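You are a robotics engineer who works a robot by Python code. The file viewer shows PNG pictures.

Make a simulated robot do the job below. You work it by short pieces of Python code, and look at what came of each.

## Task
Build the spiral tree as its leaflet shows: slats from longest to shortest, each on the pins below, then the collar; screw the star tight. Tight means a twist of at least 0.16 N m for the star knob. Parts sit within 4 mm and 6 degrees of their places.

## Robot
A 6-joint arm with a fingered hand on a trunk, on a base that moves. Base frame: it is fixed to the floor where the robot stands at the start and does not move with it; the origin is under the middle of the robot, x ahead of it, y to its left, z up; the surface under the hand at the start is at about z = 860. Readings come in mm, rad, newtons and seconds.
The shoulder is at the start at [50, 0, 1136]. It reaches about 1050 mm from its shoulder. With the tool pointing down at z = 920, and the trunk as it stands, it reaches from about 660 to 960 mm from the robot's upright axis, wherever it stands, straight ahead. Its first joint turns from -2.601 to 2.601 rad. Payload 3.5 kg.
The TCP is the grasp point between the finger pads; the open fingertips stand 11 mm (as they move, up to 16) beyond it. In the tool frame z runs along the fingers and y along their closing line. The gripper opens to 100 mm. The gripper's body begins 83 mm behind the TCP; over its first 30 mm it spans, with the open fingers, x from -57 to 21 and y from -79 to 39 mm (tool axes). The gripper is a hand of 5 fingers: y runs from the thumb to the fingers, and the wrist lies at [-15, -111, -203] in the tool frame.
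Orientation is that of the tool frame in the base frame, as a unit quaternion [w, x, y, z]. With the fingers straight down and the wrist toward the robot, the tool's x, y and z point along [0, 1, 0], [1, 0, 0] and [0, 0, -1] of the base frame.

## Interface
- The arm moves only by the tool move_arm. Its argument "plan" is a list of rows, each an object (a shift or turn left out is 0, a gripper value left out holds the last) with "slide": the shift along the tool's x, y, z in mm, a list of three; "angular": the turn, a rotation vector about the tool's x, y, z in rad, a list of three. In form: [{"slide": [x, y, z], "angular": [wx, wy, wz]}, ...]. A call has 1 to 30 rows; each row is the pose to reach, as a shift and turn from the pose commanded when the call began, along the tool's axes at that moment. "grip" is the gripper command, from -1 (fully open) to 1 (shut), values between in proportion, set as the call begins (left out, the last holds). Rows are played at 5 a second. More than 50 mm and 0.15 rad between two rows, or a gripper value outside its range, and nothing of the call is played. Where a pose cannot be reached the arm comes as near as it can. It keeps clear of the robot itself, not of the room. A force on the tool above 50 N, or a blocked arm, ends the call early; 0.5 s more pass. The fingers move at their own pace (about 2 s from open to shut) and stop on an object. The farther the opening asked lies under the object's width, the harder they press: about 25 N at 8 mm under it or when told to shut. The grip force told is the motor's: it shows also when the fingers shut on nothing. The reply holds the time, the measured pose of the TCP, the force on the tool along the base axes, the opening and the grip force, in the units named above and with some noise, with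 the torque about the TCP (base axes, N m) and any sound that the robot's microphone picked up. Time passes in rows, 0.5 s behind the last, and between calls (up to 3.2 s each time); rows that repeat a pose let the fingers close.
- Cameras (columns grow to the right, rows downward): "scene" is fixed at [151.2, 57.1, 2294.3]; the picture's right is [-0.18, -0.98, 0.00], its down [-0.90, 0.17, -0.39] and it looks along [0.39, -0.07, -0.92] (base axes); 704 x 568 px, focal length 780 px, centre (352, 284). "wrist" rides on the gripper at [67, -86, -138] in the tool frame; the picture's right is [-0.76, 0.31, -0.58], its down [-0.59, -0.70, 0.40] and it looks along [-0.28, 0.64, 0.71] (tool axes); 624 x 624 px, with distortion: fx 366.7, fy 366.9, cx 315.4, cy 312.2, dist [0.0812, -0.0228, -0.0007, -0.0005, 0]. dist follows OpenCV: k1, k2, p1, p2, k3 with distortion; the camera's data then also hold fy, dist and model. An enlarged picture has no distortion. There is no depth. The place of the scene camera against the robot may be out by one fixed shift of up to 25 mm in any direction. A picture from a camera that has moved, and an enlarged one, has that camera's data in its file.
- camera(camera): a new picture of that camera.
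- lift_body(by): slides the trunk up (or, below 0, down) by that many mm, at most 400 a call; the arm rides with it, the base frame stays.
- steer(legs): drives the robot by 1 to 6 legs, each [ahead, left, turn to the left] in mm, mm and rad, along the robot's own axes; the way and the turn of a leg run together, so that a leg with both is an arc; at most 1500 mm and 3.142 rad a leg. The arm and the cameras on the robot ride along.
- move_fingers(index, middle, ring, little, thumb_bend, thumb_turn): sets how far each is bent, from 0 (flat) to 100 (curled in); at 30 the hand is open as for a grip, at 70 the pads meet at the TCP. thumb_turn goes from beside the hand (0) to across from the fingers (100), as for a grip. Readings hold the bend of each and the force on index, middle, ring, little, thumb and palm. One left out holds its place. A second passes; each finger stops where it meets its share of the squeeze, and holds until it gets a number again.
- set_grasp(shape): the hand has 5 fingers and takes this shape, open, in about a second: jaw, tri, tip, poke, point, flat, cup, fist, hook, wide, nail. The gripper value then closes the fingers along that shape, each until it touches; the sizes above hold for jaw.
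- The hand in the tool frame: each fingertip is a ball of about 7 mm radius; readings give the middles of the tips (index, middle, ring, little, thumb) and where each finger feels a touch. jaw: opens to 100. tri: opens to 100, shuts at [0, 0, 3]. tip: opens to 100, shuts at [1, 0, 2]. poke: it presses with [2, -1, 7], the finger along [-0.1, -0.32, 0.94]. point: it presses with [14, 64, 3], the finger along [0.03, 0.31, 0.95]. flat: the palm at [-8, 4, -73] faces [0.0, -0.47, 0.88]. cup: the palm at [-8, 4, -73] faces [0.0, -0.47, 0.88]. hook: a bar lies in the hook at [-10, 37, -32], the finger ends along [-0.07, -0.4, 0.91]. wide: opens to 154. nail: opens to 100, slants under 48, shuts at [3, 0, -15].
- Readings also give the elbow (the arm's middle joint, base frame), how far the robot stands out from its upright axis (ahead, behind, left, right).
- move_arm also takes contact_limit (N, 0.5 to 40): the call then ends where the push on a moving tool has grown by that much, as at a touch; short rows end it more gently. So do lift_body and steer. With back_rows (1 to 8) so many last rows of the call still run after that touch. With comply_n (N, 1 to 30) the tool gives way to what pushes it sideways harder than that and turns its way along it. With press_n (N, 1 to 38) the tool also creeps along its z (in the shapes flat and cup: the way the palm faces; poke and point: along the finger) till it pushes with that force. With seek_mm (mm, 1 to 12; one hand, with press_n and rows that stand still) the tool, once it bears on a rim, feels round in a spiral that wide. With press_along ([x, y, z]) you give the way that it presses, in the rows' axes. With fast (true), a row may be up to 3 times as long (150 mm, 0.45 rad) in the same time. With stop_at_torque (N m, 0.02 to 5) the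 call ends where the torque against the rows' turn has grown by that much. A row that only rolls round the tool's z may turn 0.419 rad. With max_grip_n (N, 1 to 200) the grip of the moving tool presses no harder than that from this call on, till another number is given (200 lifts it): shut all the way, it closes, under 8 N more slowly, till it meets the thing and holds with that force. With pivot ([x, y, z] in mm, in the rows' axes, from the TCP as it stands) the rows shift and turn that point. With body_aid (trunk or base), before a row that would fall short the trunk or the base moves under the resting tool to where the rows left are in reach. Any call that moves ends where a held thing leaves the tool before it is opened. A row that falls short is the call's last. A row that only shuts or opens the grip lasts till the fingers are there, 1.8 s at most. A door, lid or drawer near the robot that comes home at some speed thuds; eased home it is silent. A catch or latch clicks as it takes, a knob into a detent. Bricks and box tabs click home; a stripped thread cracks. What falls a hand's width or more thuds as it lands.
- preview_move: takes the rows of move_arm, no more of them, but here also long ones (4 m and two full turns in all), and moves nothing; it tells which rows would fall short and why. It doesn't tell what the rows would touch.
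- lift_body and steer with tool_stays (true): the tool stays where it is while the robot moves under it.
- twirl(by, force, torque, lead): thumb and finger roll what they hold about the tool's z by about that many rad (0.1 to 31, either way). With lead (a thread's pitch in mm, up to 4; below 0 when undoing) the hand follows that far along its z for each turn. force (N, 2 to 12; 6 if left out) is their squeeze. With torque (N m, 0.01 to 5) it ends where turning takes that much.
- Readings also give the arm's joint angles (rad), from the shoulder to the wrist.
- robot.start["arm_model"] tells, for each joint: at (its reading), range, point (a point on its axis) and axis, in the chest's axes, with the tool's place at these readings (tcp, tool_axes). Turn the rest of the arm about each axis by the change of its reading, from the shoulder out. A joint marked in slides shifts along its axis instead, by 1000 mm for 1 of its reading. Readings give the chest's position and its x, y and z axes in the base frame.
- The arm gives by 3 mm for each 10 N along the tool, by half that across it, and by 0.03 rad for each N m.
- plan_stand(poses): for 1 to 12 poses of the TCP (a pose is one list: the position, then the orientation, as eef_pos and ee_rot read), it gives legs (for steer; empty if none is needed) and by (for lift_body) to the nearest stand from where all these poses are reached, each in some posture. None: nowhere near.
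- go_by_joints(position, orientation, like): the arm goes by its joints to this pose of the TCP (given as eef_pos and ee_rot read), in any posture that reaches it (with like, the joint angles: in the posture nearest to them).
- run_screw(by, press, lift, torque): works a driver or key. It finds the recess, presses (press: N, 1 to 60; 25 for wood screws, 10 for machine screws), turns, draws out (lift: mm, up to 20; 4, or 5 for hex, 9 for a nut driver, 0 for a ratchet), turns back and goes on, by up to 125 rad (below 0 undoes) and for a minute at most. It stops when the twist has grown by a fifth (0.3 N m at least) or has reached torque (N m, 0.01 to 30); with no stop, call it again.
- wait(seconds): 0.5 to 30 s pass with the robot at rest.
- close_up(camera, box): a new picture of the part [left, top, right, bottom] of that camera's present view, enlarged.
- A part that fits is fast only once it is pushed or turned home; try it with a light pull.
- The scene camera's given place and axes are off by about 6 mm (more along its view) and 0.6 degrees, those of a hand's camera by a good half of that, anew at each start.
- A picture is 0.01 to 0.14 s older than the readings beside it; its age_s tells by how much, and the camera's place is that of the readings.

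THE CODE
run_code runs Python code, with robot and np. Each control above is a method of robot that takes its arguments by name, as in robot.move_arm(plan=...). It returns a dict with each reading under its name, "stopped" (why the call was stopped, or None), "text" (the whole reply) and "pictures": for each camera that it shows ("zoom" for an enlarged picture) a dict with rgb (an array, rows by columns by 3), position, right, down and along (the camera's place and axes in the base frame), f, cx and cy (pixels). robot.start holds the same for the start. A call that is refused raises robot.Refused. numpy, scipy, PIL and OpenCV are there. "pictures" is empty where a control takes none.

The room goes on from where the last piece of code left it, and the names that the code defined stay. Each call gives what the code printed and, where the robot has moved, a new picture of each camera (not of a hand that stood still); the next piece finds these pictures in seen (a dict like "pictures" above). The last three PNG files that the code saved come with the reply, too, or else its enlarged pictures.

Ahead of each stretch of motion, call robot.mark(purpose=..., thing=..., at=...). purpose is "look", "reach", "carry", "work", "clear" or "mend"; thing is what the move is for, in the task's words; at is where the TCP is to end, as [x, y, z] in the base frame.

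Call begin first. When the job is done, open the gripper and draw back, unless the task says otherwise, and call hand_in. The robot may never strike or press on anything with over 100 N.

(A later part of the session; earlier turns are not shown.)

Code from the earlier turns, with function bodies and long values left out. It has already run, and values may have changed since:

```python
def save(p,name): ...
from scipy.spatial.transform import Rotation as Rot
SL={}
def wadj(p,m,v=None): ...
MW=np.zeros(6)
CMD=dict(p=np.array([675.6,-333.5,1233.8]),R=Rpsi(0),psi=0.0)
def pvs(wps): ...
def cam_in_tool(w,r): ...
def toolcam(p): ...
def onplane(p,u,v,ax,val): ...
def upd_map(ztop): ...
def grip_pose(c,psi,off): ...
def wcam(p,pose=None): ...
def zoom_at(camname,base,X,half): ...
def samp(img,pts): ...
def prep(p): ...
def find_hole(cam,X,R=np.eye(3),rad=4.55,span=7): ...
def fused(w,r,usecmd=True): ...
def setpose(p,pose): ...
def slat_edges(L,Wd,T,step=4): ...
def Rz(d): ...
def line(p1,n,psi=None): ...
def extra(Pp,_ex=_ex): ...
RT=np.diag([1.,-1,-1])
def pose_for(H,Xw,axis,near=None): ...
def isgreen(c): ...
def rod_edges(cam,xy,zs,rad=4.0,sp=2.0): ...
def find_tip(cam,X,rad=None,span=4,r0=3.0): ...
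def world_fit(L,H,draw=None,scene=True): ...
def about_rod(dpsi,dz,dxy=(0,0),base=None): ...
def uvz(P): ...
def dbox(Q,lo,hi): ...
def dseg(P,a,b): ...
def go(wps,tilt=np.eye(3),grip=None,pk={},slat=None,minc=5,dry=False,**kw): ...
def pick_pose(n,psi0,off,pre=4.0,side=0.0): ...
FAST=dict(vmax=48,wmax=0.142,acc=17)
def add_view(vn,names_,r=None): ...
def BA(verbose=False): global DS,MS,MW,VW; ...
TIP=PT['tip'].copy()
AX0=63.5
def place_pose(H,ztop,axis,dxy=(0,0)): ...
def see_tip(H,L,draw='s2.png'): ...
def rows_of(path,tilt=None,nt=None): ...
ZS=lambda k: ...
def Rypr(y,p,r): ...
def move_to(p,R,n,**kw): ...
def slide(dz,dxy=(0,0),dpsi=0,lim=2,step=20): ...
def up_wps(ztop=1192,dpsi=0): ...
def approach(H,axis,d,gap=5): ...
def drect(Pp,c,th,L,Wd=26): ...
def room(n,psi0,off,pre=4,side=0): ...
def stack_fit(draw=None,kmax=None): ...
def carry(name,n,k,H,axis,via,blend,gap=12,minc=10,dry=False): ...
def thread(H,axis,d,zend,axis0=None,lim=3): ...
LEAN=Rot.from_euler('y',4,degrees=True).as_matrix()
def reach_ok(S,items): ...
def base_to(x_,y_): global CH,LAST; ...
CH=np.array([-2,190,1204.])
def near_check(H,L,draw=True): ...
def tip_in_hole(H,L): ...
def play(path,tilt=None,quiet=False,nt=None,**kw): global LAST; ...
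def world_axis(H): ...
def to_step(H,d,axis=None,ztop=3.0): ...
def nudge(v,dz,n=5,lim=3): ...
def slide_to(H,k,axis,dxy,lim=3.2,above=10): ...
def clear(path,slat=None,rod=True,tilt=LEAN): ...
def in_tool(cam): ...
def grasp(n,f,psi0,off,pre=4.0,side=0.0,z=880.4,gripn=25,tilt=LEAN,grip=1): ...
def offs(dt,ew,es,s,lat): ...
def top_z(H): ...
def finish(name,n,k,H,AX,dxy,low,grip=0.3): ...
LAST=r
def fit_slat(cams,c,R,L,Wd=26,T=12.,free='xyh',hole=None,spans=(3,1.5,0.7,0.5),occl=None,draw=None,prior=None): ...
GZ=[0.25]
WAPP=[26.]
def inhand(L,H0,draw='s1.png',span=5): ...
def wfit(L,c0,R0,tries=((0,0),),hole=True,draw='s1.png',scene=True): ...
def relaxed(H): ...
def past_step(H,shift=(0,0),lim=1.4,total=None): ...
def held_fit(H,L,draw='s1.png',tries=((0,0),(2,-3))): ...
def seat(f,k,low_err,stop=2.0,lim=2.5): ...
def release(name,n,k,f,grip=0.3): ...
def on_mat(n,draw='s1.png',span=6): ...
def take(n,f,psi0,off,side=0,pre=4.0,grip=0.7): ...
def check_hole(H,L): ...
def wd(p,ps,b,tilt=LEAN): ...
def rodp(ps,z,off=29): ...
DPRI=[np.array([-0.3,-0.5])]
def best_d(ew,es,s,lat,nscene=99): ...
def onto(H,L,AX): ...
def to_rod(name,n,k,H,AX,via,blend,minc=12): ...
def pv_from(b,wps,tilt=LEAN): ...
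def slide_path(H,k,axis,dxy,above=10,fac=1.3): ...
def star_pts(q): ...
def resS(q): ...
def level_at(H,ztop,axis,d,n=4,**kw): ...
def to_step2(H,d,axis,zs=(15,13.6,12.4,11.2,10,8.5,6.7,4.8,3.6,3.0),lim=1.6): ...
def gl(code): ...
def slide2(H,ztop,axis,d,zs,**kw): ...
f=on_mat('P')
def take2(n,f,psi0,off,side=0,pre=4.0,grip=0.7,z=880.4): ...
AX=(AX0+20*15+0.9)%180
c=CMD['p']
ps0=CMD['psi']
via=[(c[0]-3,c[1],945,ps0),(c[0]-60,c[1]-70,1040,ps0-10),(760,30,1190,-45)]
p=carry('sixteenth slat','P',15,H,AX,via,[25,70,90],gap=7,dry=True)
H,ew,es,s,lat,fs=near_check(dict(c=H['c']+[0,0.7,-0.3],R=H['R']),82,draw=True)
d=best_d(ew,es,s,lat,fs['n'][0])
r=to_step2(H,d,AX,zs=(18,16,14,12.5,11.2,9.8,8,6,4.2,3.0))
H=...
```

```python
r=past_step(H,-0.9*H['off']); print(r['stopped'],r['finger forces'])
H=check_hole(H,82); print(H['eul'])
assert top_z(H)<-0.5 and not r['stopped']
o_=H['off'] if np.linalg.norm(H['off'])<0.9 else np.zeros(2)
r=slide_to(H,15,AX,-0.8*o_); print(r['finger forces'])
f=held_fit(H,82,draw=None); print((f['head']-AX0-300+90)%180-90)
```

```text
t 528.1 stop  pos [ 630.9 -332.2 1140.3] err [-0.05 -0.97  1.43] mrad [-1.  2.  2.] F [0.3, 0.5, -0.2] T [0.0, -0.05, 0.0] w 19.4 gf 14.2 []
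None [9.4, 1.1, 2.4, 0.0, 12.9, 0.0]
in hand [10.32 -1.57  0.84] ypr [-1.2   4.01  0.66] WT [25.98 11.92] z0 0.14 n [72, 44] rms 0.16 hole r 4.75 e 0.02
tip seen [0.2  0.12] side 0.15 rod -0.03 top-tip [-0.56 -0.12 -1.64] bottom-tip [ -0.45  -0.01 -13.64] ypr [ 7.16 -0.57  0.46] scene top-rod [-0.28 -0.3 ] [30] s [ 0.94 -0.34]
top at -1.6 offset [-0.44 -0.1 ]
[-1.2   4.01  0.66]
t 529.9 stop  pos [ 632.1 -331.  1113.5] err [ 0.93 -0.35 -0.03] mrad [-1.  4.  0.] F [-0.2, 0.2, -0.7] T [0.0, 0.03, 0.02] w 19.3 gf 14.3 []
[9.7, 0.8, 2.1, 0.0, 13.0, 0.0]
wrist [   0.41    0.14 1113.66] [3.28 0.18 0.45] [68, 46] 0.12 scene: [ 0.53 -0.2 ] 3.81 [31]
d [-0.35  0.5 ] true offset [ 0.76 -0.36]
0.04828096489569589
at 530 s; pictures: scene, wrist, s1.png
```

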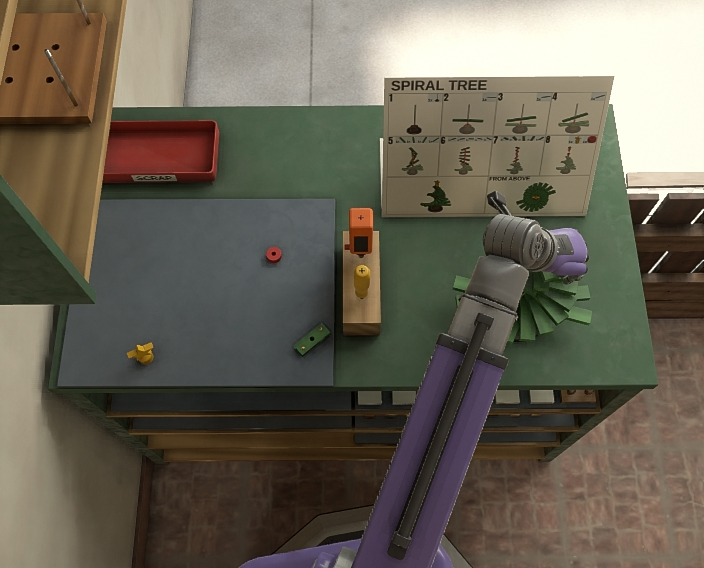

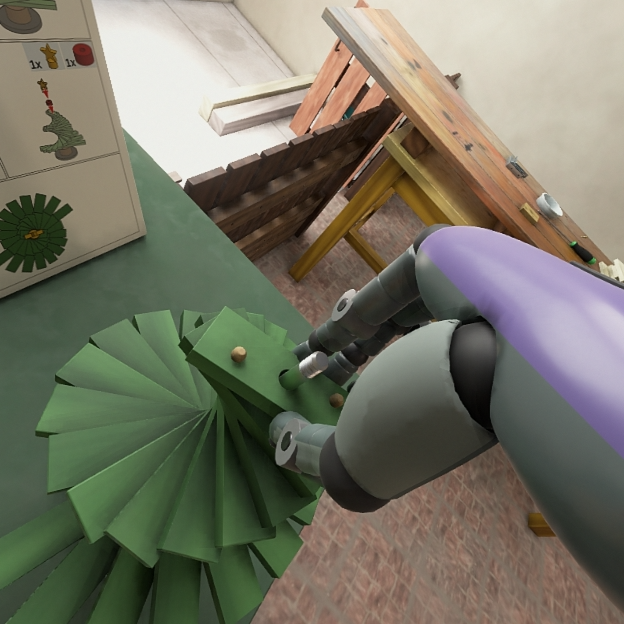

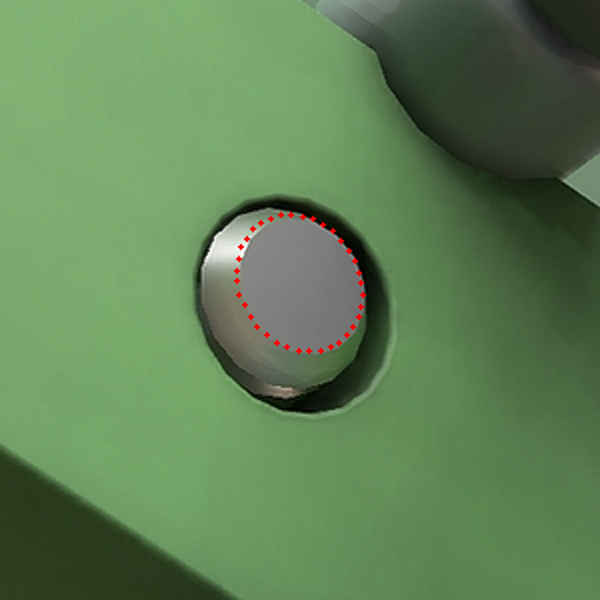

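```python
r=seat(f,15,1.5,lim=2.2); print(r['finger forces'])
f=held_fit(H,82,draw=None,tries=((0,0),(2,-2))); print(f['c'][2]-ZS(15), (f['head']-AX0-300+90)%180-90)
assert f['c'][2]-ZS(15)<3.8
f2=release('sixteenth slat','P',15,f,0.3); save(f2['zf'],'s1.png')
for p0 in (31,-149):
    for off in (4,6,15,20): print(p0,off,room('Q',p0,off))
```

```text
heading error 0.0, lower 1.5
t 532.3 stop  pos [ 630.3 -329.  1104.9] err [-0.23  1.26 -0.47] mrad [1. 0. 2.] F [1.9, -0.7, 0.6] T [0.0, -0.01, -0.04] w 16.3 gf 7.0 []
[7.0, 1.2, 0.4, 0.0, 8.5, 0.1]
wrist [   0.23   -0.47 1106.72] [ 1.21 -3.8   1.4 ] [68, 43] 0.14 scene: [-0.81 -0.31] 1.55 [30]
d [0.31 0.3 ] true offset [-0.08 -0.77]
3.2203817249328495 -2.11955943616897
t 534.5 stop  pos [ 630.1 -329.3 1107.7] err [-0.43  0.96  0.53] mrad [1. 0. 2.] F [0.5, 0.4, 0.4] T [-0.02, 0.04, 0.01] w 36.4 gf 0.0 []
wrist [   0.02    0.14 1102.85] [3.99 0.39 0.75] [84, 65] 0.15 scene: [-0.15  0.27] 4.73 [30]
seat error z -0.6 heading 0.5
31 4 (array([648.8,  70.5]), np.float64(35.3), {}, {'yellow': (27, 0, 15), 'block': (23, 0, 7)})
31 6 (array([649.9,  68.8]), np.float64(35.3), {}, {'yellow': (25, 0, 15), 'block': (21, 0, 7)})
31 15 (array([654.5,  61.1]), np.float64(35.3), {}, {'yellow': (17, 0, 15), 'block': (14, 0, 7)})
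31 20 (array([657.1,  56.9]), np.float64(35.3), {}, {'orange': (56, 0, 12), 'yellow': (12, 0, 15), 'block': (11, 0, 7)})
-149 4 (array([644.7,  77.4]), np.float64(-144.7), {}, {'block': (40, 0, 8)})
-149 6 (array([643.6,  79.1]), np.float64(-144.7), {}, {'block': (42, 0, 0)})
-149 15 (array([639. ,  86.8]), np.float64(-144.7), {}, {'block': (51, 0, 11)})
-149 20 (array([636.4,  91. ]), np.float64(-144.7), {}, {'block': (56, 0, 11)})
at 535 s; pictures: scene, wrist, s1.png
```

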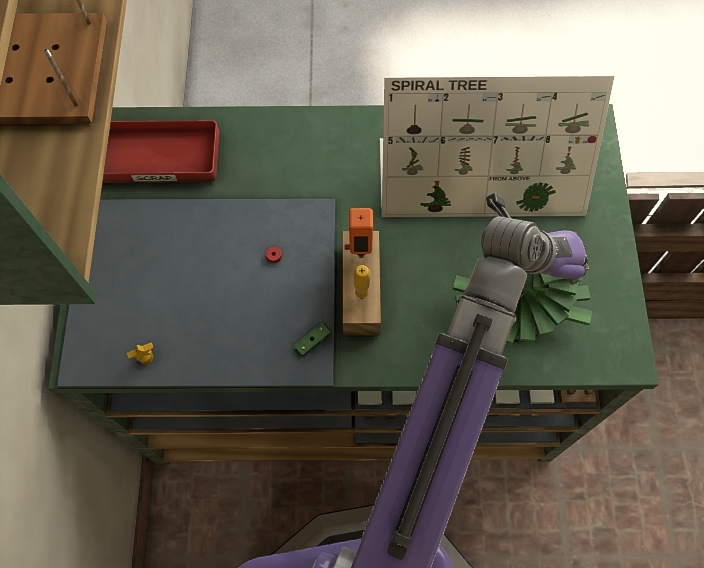

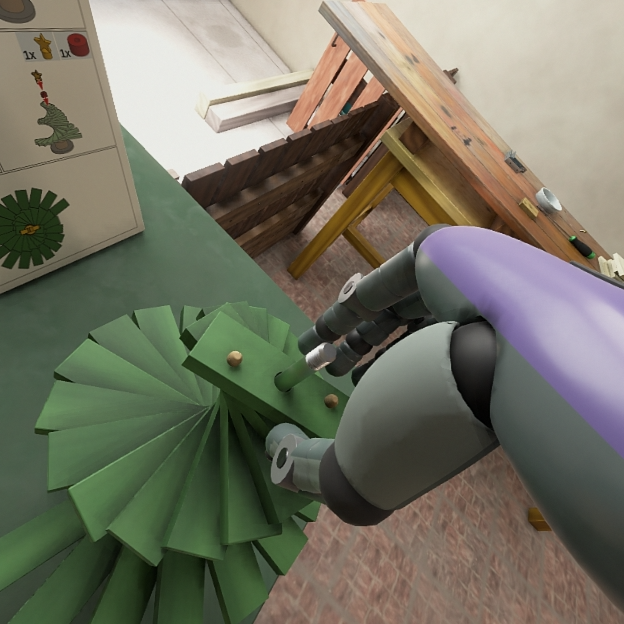

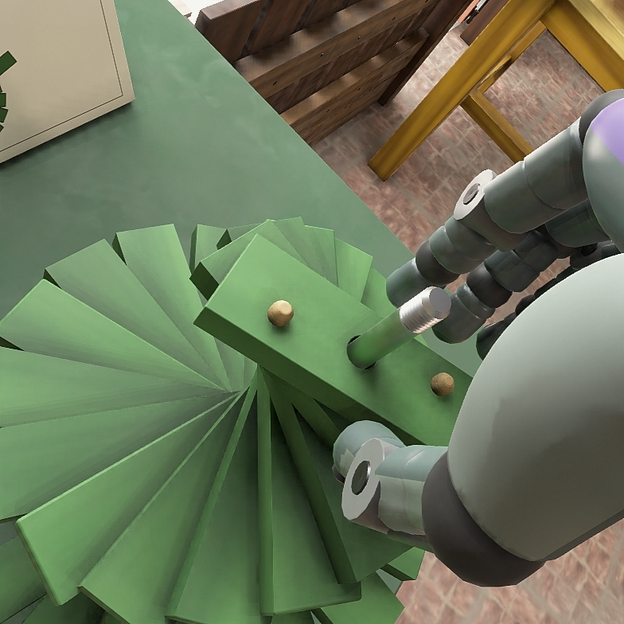

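```python
for b in [tuple(CH[:2]),(50,54),(30,54)]:
    for p0,off in ((31,4),(-149,4)):
        g,ps,ax=pick_pose('Q',p0,off)
        mid=(760,60,1150,-40 if p0>0 else -100)
        print(b,p0,[pv_from(b,[mid,(*g,z_,ps)])[:60] for z_ in (975,918,881)],round(wd([*g,975],ps,b)))
for b in [tuple(CH[:2]),(50,54),(30,54),(0,0),(0,-100),(-60,-150),(-100,-200)]:
    rng_=[ps for ps in range(-170,60,5) if pv_from(b,[(650,-250,1190,-50),(*TIP[:2],1172,ps)],tilt=np.eye(3)).startswith('every')]
    print(b,rng_[0],rng_[-1],len(rng_),rng_[-1]-rng_[0])
```

```text
(np.float64(111.1), np.float64(53.6)) 31 ['would fall short: row 2 (row 2: joint 3 at its end (1 is at ', 'would fall short: row 2 (row 2: joint 3 at its end (1 is at ', 'would fall short: row 2 (row 2: joint 3 at its end (1 is at '] 421
(np.float64(111.1), np.float64(53.6)) -149 ['would fall short: row 2 (row 2: joint 5 at its end (1 is at ', 'every row is in reach', 'every row is in reach'] 570
(50, 54) 31 ['every row is in reach', 'every row is in reach', 'every row is in reach'] 482
(50, 54) -149 ['would fall short: row 2 (row 2: joint 5 at its end (1 is at ', 'every row is in reach', 'every row is in reach'] 629
(30, 54) 31 ['every row is in reach', 'every row is in reach', 'every row is in reach'] 501
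(30, 54) -149 ['would fall short: row 2 (row 2: joint 5 at its end (1 is at ', 'every row is in reach', 'every row is in reach'] 649
(np.float64(111.1), np.float64(53.6)) -140 20 33 160
(50, 54) -140 25 34 165
(30, 54) -140 25 34 165
(0, 0) -135 30 34 165
(0, -100) -125 40 34 165
(-60, -150) -120 45 34 165
(-100, -200) -115 50 34 165
at 535 s; pictures: scene, wrist
```

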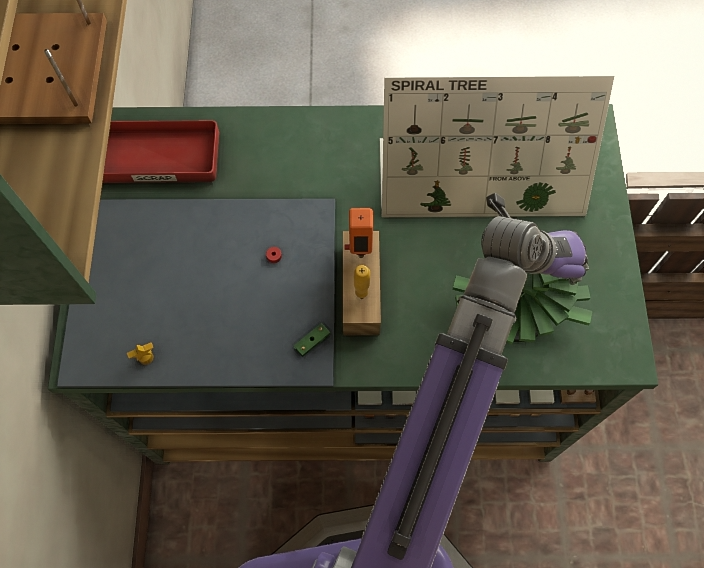

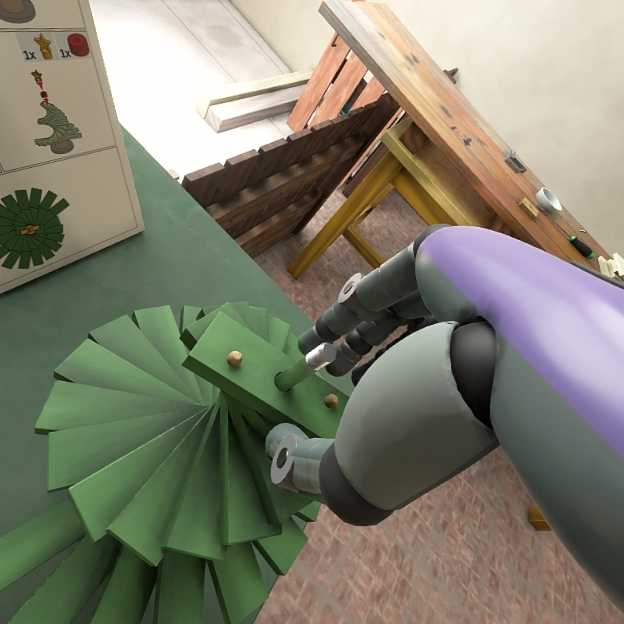

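```python
g,ps,ax=pick_pose('Q',-149,1)
wps=up_wps(1175,0)+[(650,-60,1178,-95),(g[0]-4,g[1]+5,1120,-108),(*g,965,-134),(*g,918,ps)]
robot.mark(purpose='reach',thing='seventeenth slat',at=[float(g[0]),float(g[1]),880.4])
r=go(wps,tilt=LEAN,pk=dict(blend=[15,40,60,50,20],**FAST),minc=8)
f=on_mat('Q'); print(f['ok'],LAST['fingertips'])
```

```text
17 rows; clearance {'block': (36, 14, 0), 'rod': (14, 0, 4)}
Traceback (most recent call last):
  File "code168", line 4, in <module>
    r=go(wps,tilt=LEAN,pk=dict(blend=[15,40,60,50,20],**FAST),minc=8)
  File "code37", line 35, in go
    if not t.startswith('every'): raise RuntimeError(t)
                                  ^^^^^^^^^^^^^^^^^^^^^
RuntimeError: would fall short: row 11, 12, 13 (row 11: joint 5 at its end (1 is at the shoulder); short by 12.0 mm and 0.035 rad; another posture of the arm reaches the last pose; with body_aid the robot looks for a place from which the rows are in reach)
at 535 s; pictures: scene, wrist
```

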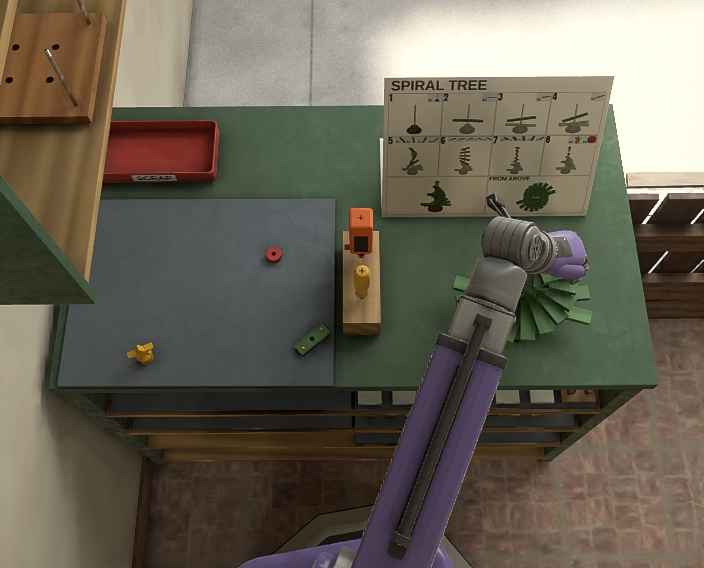

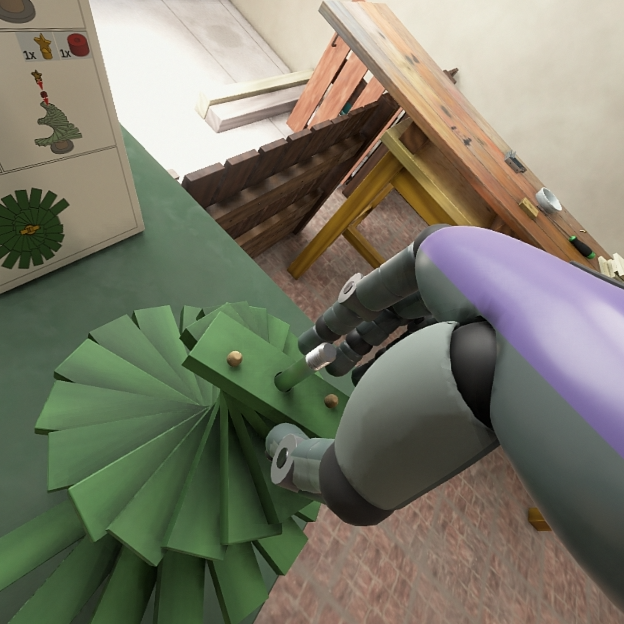

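```python
wps=up_wps(1175,0)+[(650,-60,1178,-88),(g[0]-4,g[1]+5,1120,-94),(*g,1000,-116),(*g,950,-135),(*g,918,ps)]
r=go(wps,tilt=LEAN,pk=dict(blend=[15,40,60,50,20,15],**FAST),minc=8)
f=on_mat('Q'); print(f['ok'],LAST['fingertips'])
```

```text
19 rows; clearance {'block': (36, 16, 0), 'rod': (14, 0, 4)}
t 539.6 stop  pos [645.4  74.4 917.7] err [-0.83 -0.42 -0.3 ] mrad [-5.  3.  0.] F [0.3, -0.9, -0.2] T [-0.01, -0.01, -0.02] w 36.4 gf 0.0 []
Q moved [-0.08  0.46] -0.02 hole r 4.65 e 0.08 [70, 61] rms 0.22 W 25.48
True [[6.1, 24.6, 3.1], [-10.6, 24.4, 3.0], [-27.7, 25.4, -0.5], [-43.1, 25.8, -11.4], [0.4, -25.5, 2.7]]
at 540 s; pictures: scene, wrist, s1.png
```

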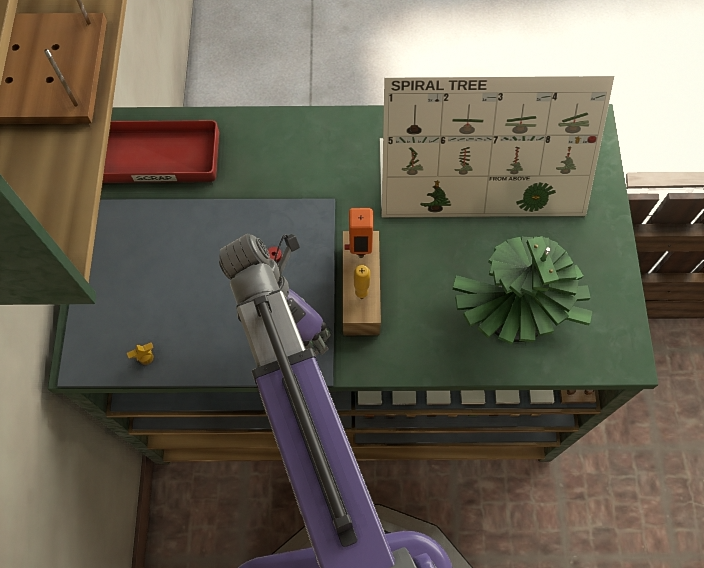

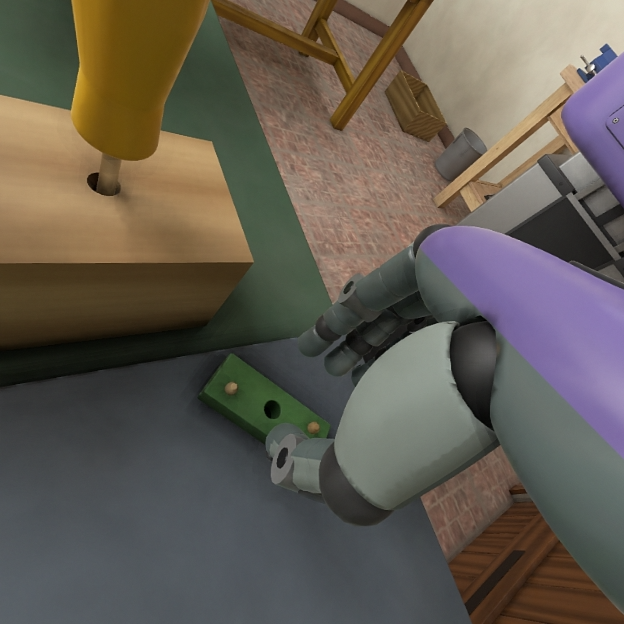

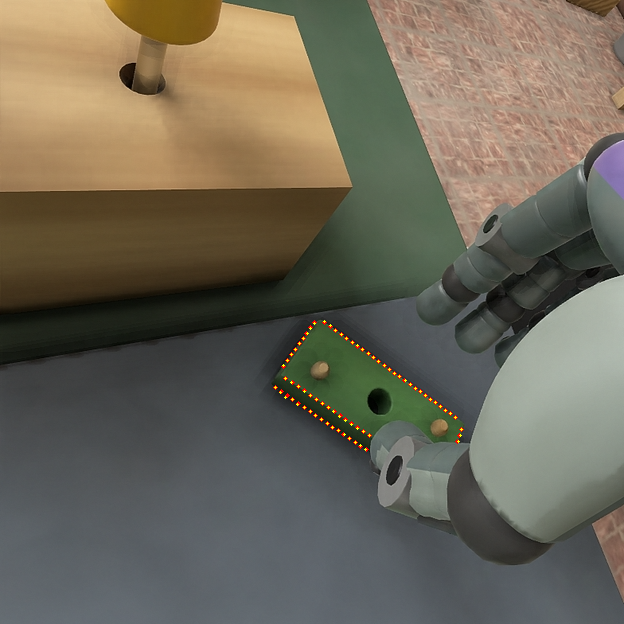

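```python
H=take2('Q',f,-149,1,-0.5); AX=(AX0+20*16+0.3)%180; print(AX,H['c'],H['eul'])
c=CMD['p']; ps0=CMD['psi']
via=[(c[0]-1,c[1]+1,925,ps0+3),(c[0]-2,c[1]+3,990,-116),(c[0]-2,c[1]+3,1140,-88),(650,-100,1195,-72)]
p=carry('seventeenth slat','Q',16,H,AX,via,[15,30,70,60],gap=7,dry=True); print(p[-1])
```

```text
t 542.3 stop  pos [646.9  73.6 880.4] err [ 0.34 -1.96  0.  ] mrad [-5.  3.  1.] F [-1.2, 1.8, 1.6] T [0.0, 0.07, -0.06] w 35.6 gf 0.1 []
[0.0, 2.5, 0.0, 0.1, 0.0, 0.0]
t 544.9 stop  pos [647.2  73.5 880.3] err [ 0.64 -2.06 -0.1 ] mrad [-5.  3.  1.] F [-0.2, -0.9, 0.4] T [-0.06, 0.0, -0.01] w 19.8 gf 17.3 []
[12.2, 2.3, 2.9, 0.0, 17.1, 0.0] [[5.9, 16.6, 4.6], [-9.9, 16.9, 2.3], [-27.3, 14.7, 0.1], [-42.8, 13.8, -10.8], [0.0, -19.2, 3.0]]
in hand [ 1.13 -1.38  0.27] ypr [-5.48  6.4  -2.24] WT [25.53 11.87] z0 0.10 n [52, 36] rms 0.32 hole r 4.77 e 0.05
23.80000000000001 [ 1.13 -1.58  0.47] [-5.48  6.4  -2.24]
22 {'yellow': (56, 2, 61), 'block': (26, 0, 62), 'rod': (39, 18, 47)}
would fall short: row 11, 12, 13, 14, 15, 16, 17, 18, 19, 20 (row 11: joint 3 at its end (1 is at the shoulder); short by 32.0 mm and 0.07 rad; another posture of the arm reaches the last pose; with body_aid the robot looks for a place from which the rows are in reach)
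[ 641.19 -329.94 1159.78  -60.76]
at 545 s; pictures: scene, wrist, s1.png
```

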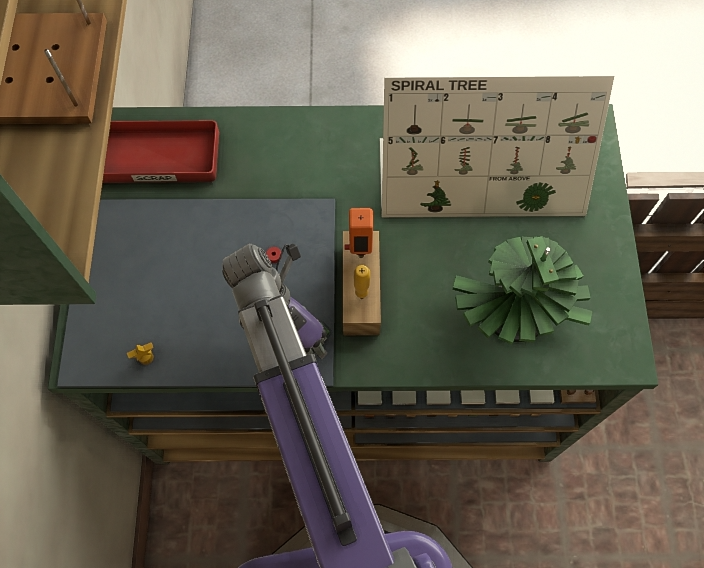

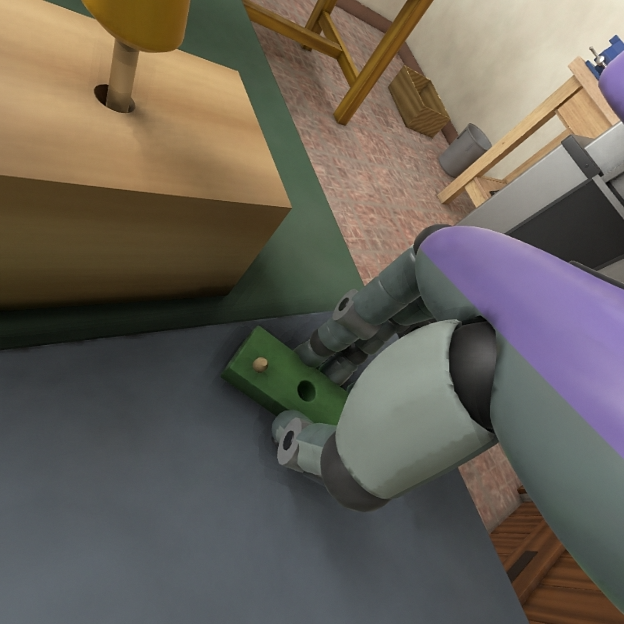

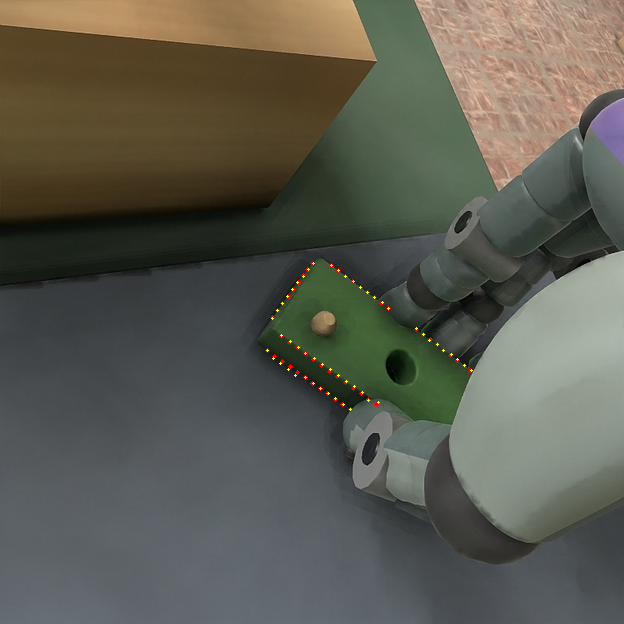

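```python
H['R']=RT@Rypr(-4,4.2,0)
via=[(c[0]-1,c[1]+1,925,ps0+3),(c[0]+2,c[1]+8,990,-116),(c[0]+22,c[1]+18,1150,-93),(690,-100,1200,-76)]
r=carry('seventeenth slat','Q',16,H,AX,via,[15,30,70,60],gap=7,minc=10)
DPRI[0]=np.array([-0.1,0.2])
H,ew,es,s,lat,fs=near_check(dict(c=H['c']+[0,0.7,-0.3],R=H['R']),70,draw=True); d=best_d(ew,es,s,lat,fs['n'][0]); print(top_z(H),H['sd'])
```

```text
22 {'yellow': (57, 2, 61), 'block': (26, 0, 62), 'rod': (39, 18, 46)}
t 550.5 stop  pos [ 640.5 -331.  1160.4] err [-0.65 -1.09  0.52] mrad [ 3.  3. -4.] F [-0.3, -0.4, -0.3] T [-0.02, 0.02, -0.01] w 19.4 gf 13.7 []
[9.6, 1.0, 3.0, 0.0, 13.7, 0.1] [[5.9, 16.6, 4.6], [-11.2, 17.3, 3.2], [-27.3, 14.7, 0.1], [-42.8, 13.8, -10.8], [0.1, -19.6, 3.1]]
in hand [ 0.37 -1.64  0.22] ypr [-3.25  5.75  0.56] WT [25.49 11.86] z0 0.21 n [51, 37] rms 0.16 hole r 4.82 e 0.10
hole-rod: commanded frame [-0.62 -0.11] side by wrist -0.38 (rod -0.22) | scene [-0.38 -0.  ] side -0.38 [9] heading 24.71 [24.55  1.85  0.81] s [ 0.99 -0.12]
scene fit left out
d [-0.18  0.21] true offset [-0.44 -0.32]
19.200604151902553 {'x': np.float64(0.07), 'y': np.float64(0.1), 'z': np.float64(0.18), 'h': np.float64(0.85), 'p': np.float64(1.29), 'r': np.float64(0.9), 'W': np.float64(0.14), 'T': np.float64(0.2)}
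at 550 s; pictures: scene, wrist, s1.png, s2.png
```

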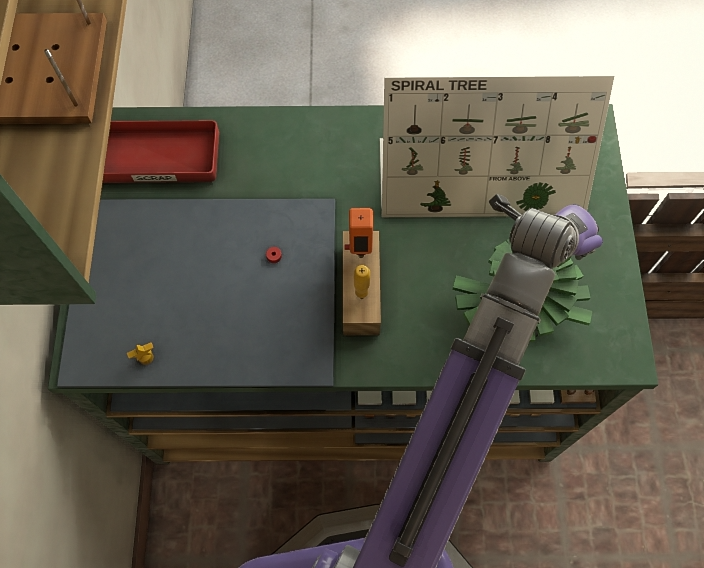

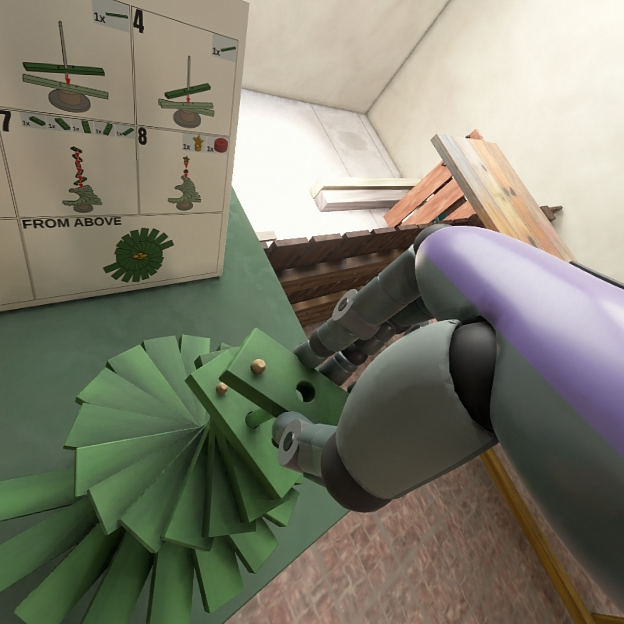

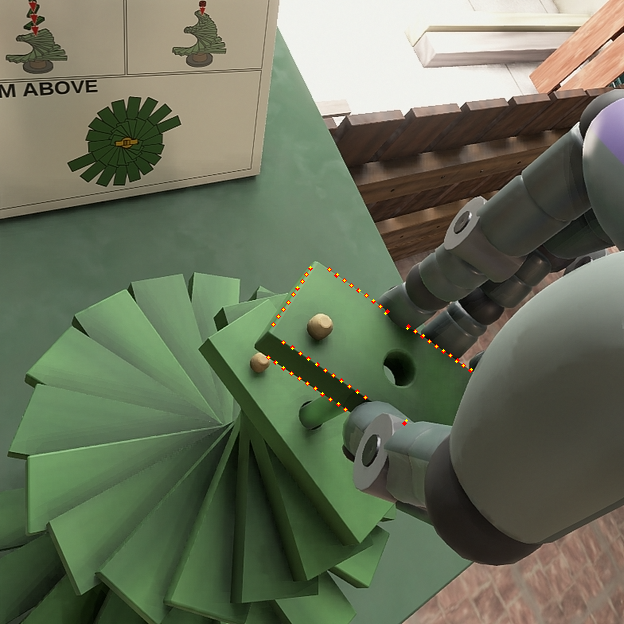

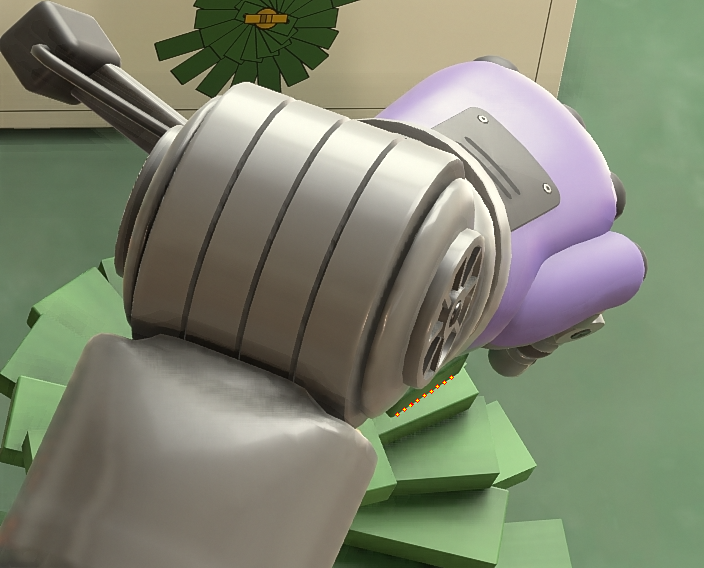

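```python
def yaw_fixed(H,L,pitch=4.3):
    zf=toolcam(robot.close_up(camera='wrist',box=[190,290,380,480])['pictures']['zoom'])
    g_=fit_slat([zf],H['c'],RT@Rypr(H['eul'][0],pitch,0),L,25.5,11.9,free='xyh',hole=[(H['zh'],H['uv'])],spans=(1.5,.7,.5))
    e_=Rot.from_matrix(RT.T@g_['R']).as_euler('ZYX',degrees=True); print('fixed pitch',g_['c'],e_,g_['n'],g_['rms'])
    H=dict(H); H['R']=g_['R']; H['eul']=e_; return H
H=yaw_fixed(H,70)
r=to_step2(H,d,AX,zs=(18,16,14,12.5,11.2,9.8,8,6,4.2,3.0)); print(r['finger forces'])
if not r['stopped']: H=check_hole(H,70); print(H['eul']); H=yaw_fixed(H,70)
```

```text
fixed pitch [ 0.45 -1.68  0.22] [-2.61  4.3   0.05] [53] 0.3704495179748255
t 552.8 stop  pos [ 642.7 -329.5 1143.7] err [1.15 0.1  0.03] mrad [2. 4. 2.] F [1.4, -0.5, 0.4] T [0.01, 0.01, -0.04] w 19.4 gf 13.7 []
[9.7, 1.0, 2.5, 0.0, 13.1, 0.1]
in hand [ 0.35 -1.66  0.19] ypr [-3.32  5.49  0.54] WT [25.47 11.86] z0 0.18 n [51, 36] rms 0.15 hole r 4.69 e 0.05
tip seen [-0.68 -0.44] side -0.61 rod nan top-tip [0.48 0.65 3.03] bottom-tip [ 0.12  0.69 -8.97] ypr [23.1   1.49  0.84] scene top-rod [0.66 0.1 ] [17] s [ 0.99 -0.14]
top at 3.0 offset [0.24 0.41]
[-3.32  5.49  0.54]
fixed pitch [ 0.43 -1.7   0.19] [-2.82  4.3   0.04] [52] 0.430124843538855
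at 553 s; pictures: scene, wrist, s1.png
```

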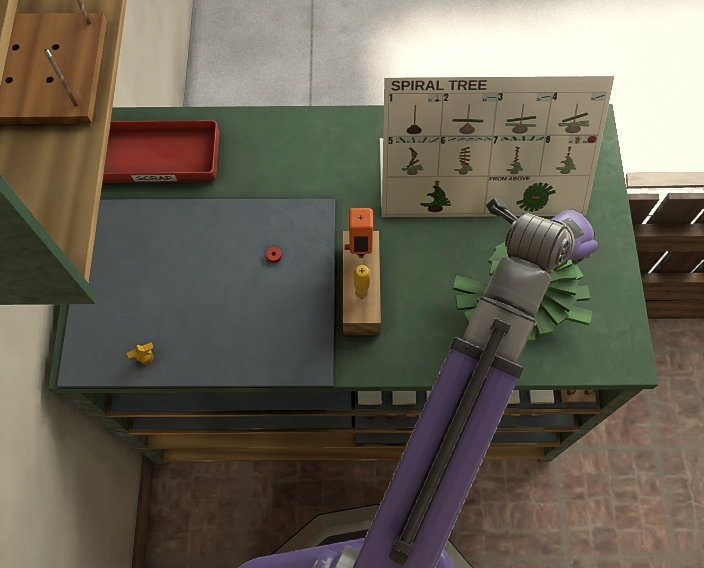

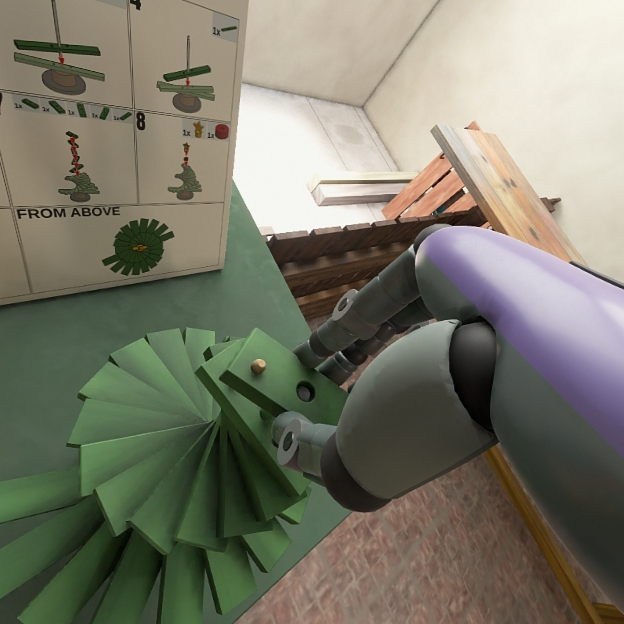

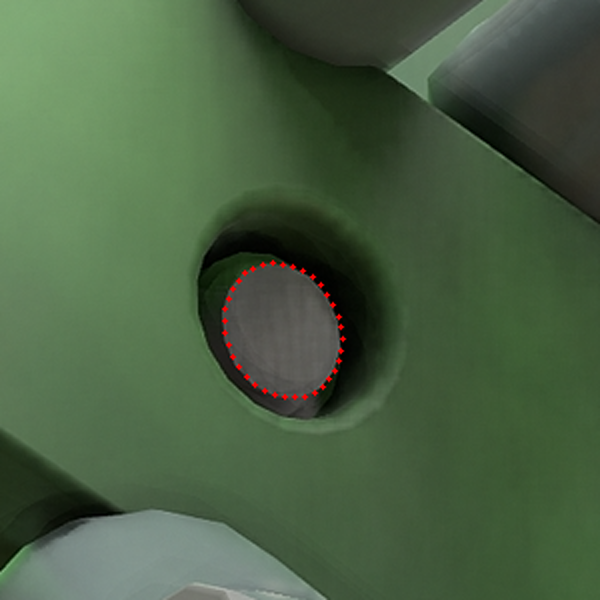

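```python
sh=-0.9*np.array([0.24,0.41]); ds=[0.2,0.9,1.7,2.5,3.3,4.2,5.5,8,12,15.5,18]
r=play(np.array([[*(CMD['p']+[sh[0],sh[1],-d_]),CMD['psi']] for d_ in ds]),contact_limit=1.6); print(r['finger forces'],top_z(H))
f=held_fit(H,70,draw='s1.png'); print((f['head']-AX0-320+90)%180-90, f['c'][2]-ZS(16))
pose=(CMD['p'].copy(),CMD['R'].copy())
zf=wadj(setpose(robot.close_up(camera='wrist',box=[170,280,380,490])['pictures']['zoom'],pose),MW)
g_=fit_slat([zf],f['c'],Rz(f['eul'][0]),70,25.5,11.9,free='xyh',spans=(1.5,.7,.5),draw='s2.png'); print('level fit',g_['c']-TIP,g_['th'],g_['n'],g_['rms'])
```

```text
t 554.2 stop stopped in row 5: the force on pos [ 642.4 -331.3 1141.2] err [ 1.07 -1.33 -0.91] mrad [2. 4. 2.] F [-0.1, 1.1, -0.3] T [-0.01, -0.01, -0.03] w 19.4 gf 14.2 []
[9.6, 0.9, 2.4, 0.1, 13.4, 0.0] 1.462531966402139
wrist [  -0.35   -0.35 1141.52] [23.31  1.18  0.7 ] [51, 43] 0.14 scene: [ 0.39 -0.97] 23.17 [17]
scene fit left out
d [-0.1  0.2] true offset [-0.25 -0.55]
-0.25663163989827353 26.021300699616177
level fit [-0.3  -0.24  1.04] 23.807739926242824 [53] 0.7370413310508983
at 554 s; pictures: scene, wrist, s1.png, s2.png
```

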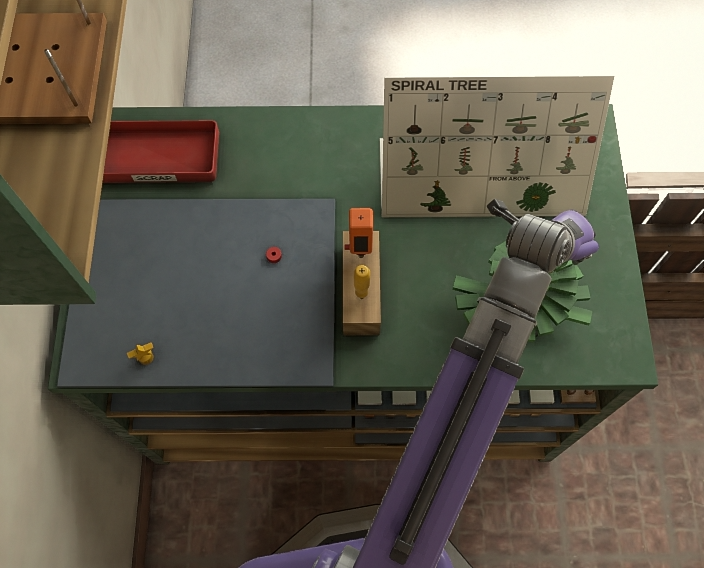

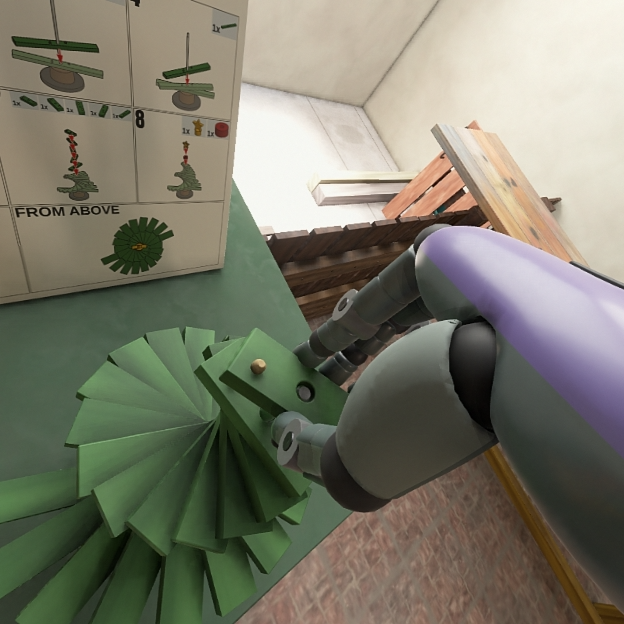

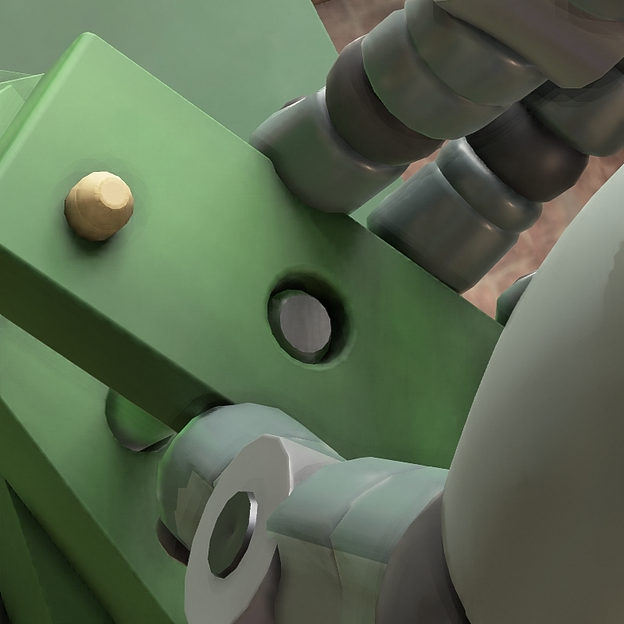

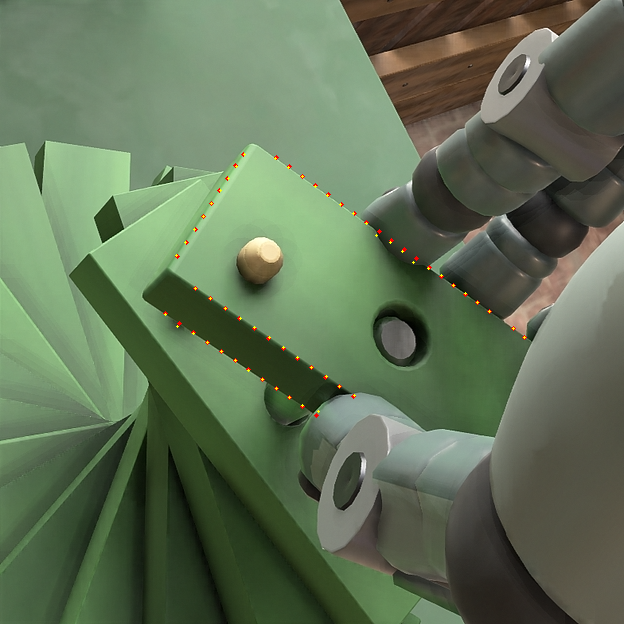

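```python
H=check_hole(H,70); print(H['eul'],H['uv'])
```

```text
in hand [ 0.38 -1.7   0.21] ypr [-3.29  5.48  0.63] WT [25.47 11.86] z0 0.20 n [52, 33] rms 0.16 hole r 4.70 e 0.06
tip seen [-0.44  0.12] side -0.45 rod nan top-tip [ 0.03 -0.22  1.45] bottom-tip [ -0.33  -0.16 -10.55] ypr [23.12  1.47  0.94] scene top-rod [ 0.17 -0.66] [17] s [ 0.99 -0.14]
top at 1.4 offset [-0.21 -0.39]
[-3.29  5.48  0.63] [307.37 317.8 ]
at 554 s; pictures: s1.png
```

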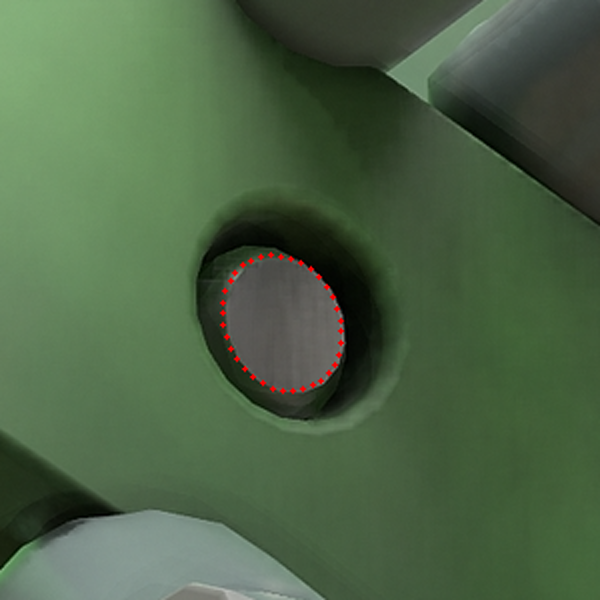

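```python
sh=np.array([0.4,0.65]); ds=[-0.3,0.0,0.6,1.3,2.1,3.0,4.2,7,11,14.5,16.4]
r=play(np.array([[*(CMD['p']+[sh[0],sh[1],-d_]),CMD['psi']] for d_ in ds]),contact_limit=1.8); print(r['finger forces'],top_z(H))
f=held_fit(H,70,draw='s1.png'); print((f['head']-AX0-320+90)%180-90, f['c'][2]-ZS(16))
```

```text
t 556.8 stop  pos [ 642.1 -329.8 1125.2] err [ 0.37 -0.48 -0.51] mrad [2. 4. 2.] F [-1.2, -0.8, -0.4] T [-0.01, 0.01, 0.02] w 19.4 gf 13.7 []
[9.9, 0.9, 2.4, 0.0, 13.2, 0.0] -14.953713767356021
wrist [   0.02    0.56 1125.6 ] [23.18  1.18  0.94] [49, 39] 0.19 scene: [0.16 0.56] 23.96 [14]
scene fit left out
d [-0.1  0.2] true offset [0.12 0.36]
0.07134886021293596 10.100197602398339
at 557 s; pictures: scene, wrist, s1.png
```

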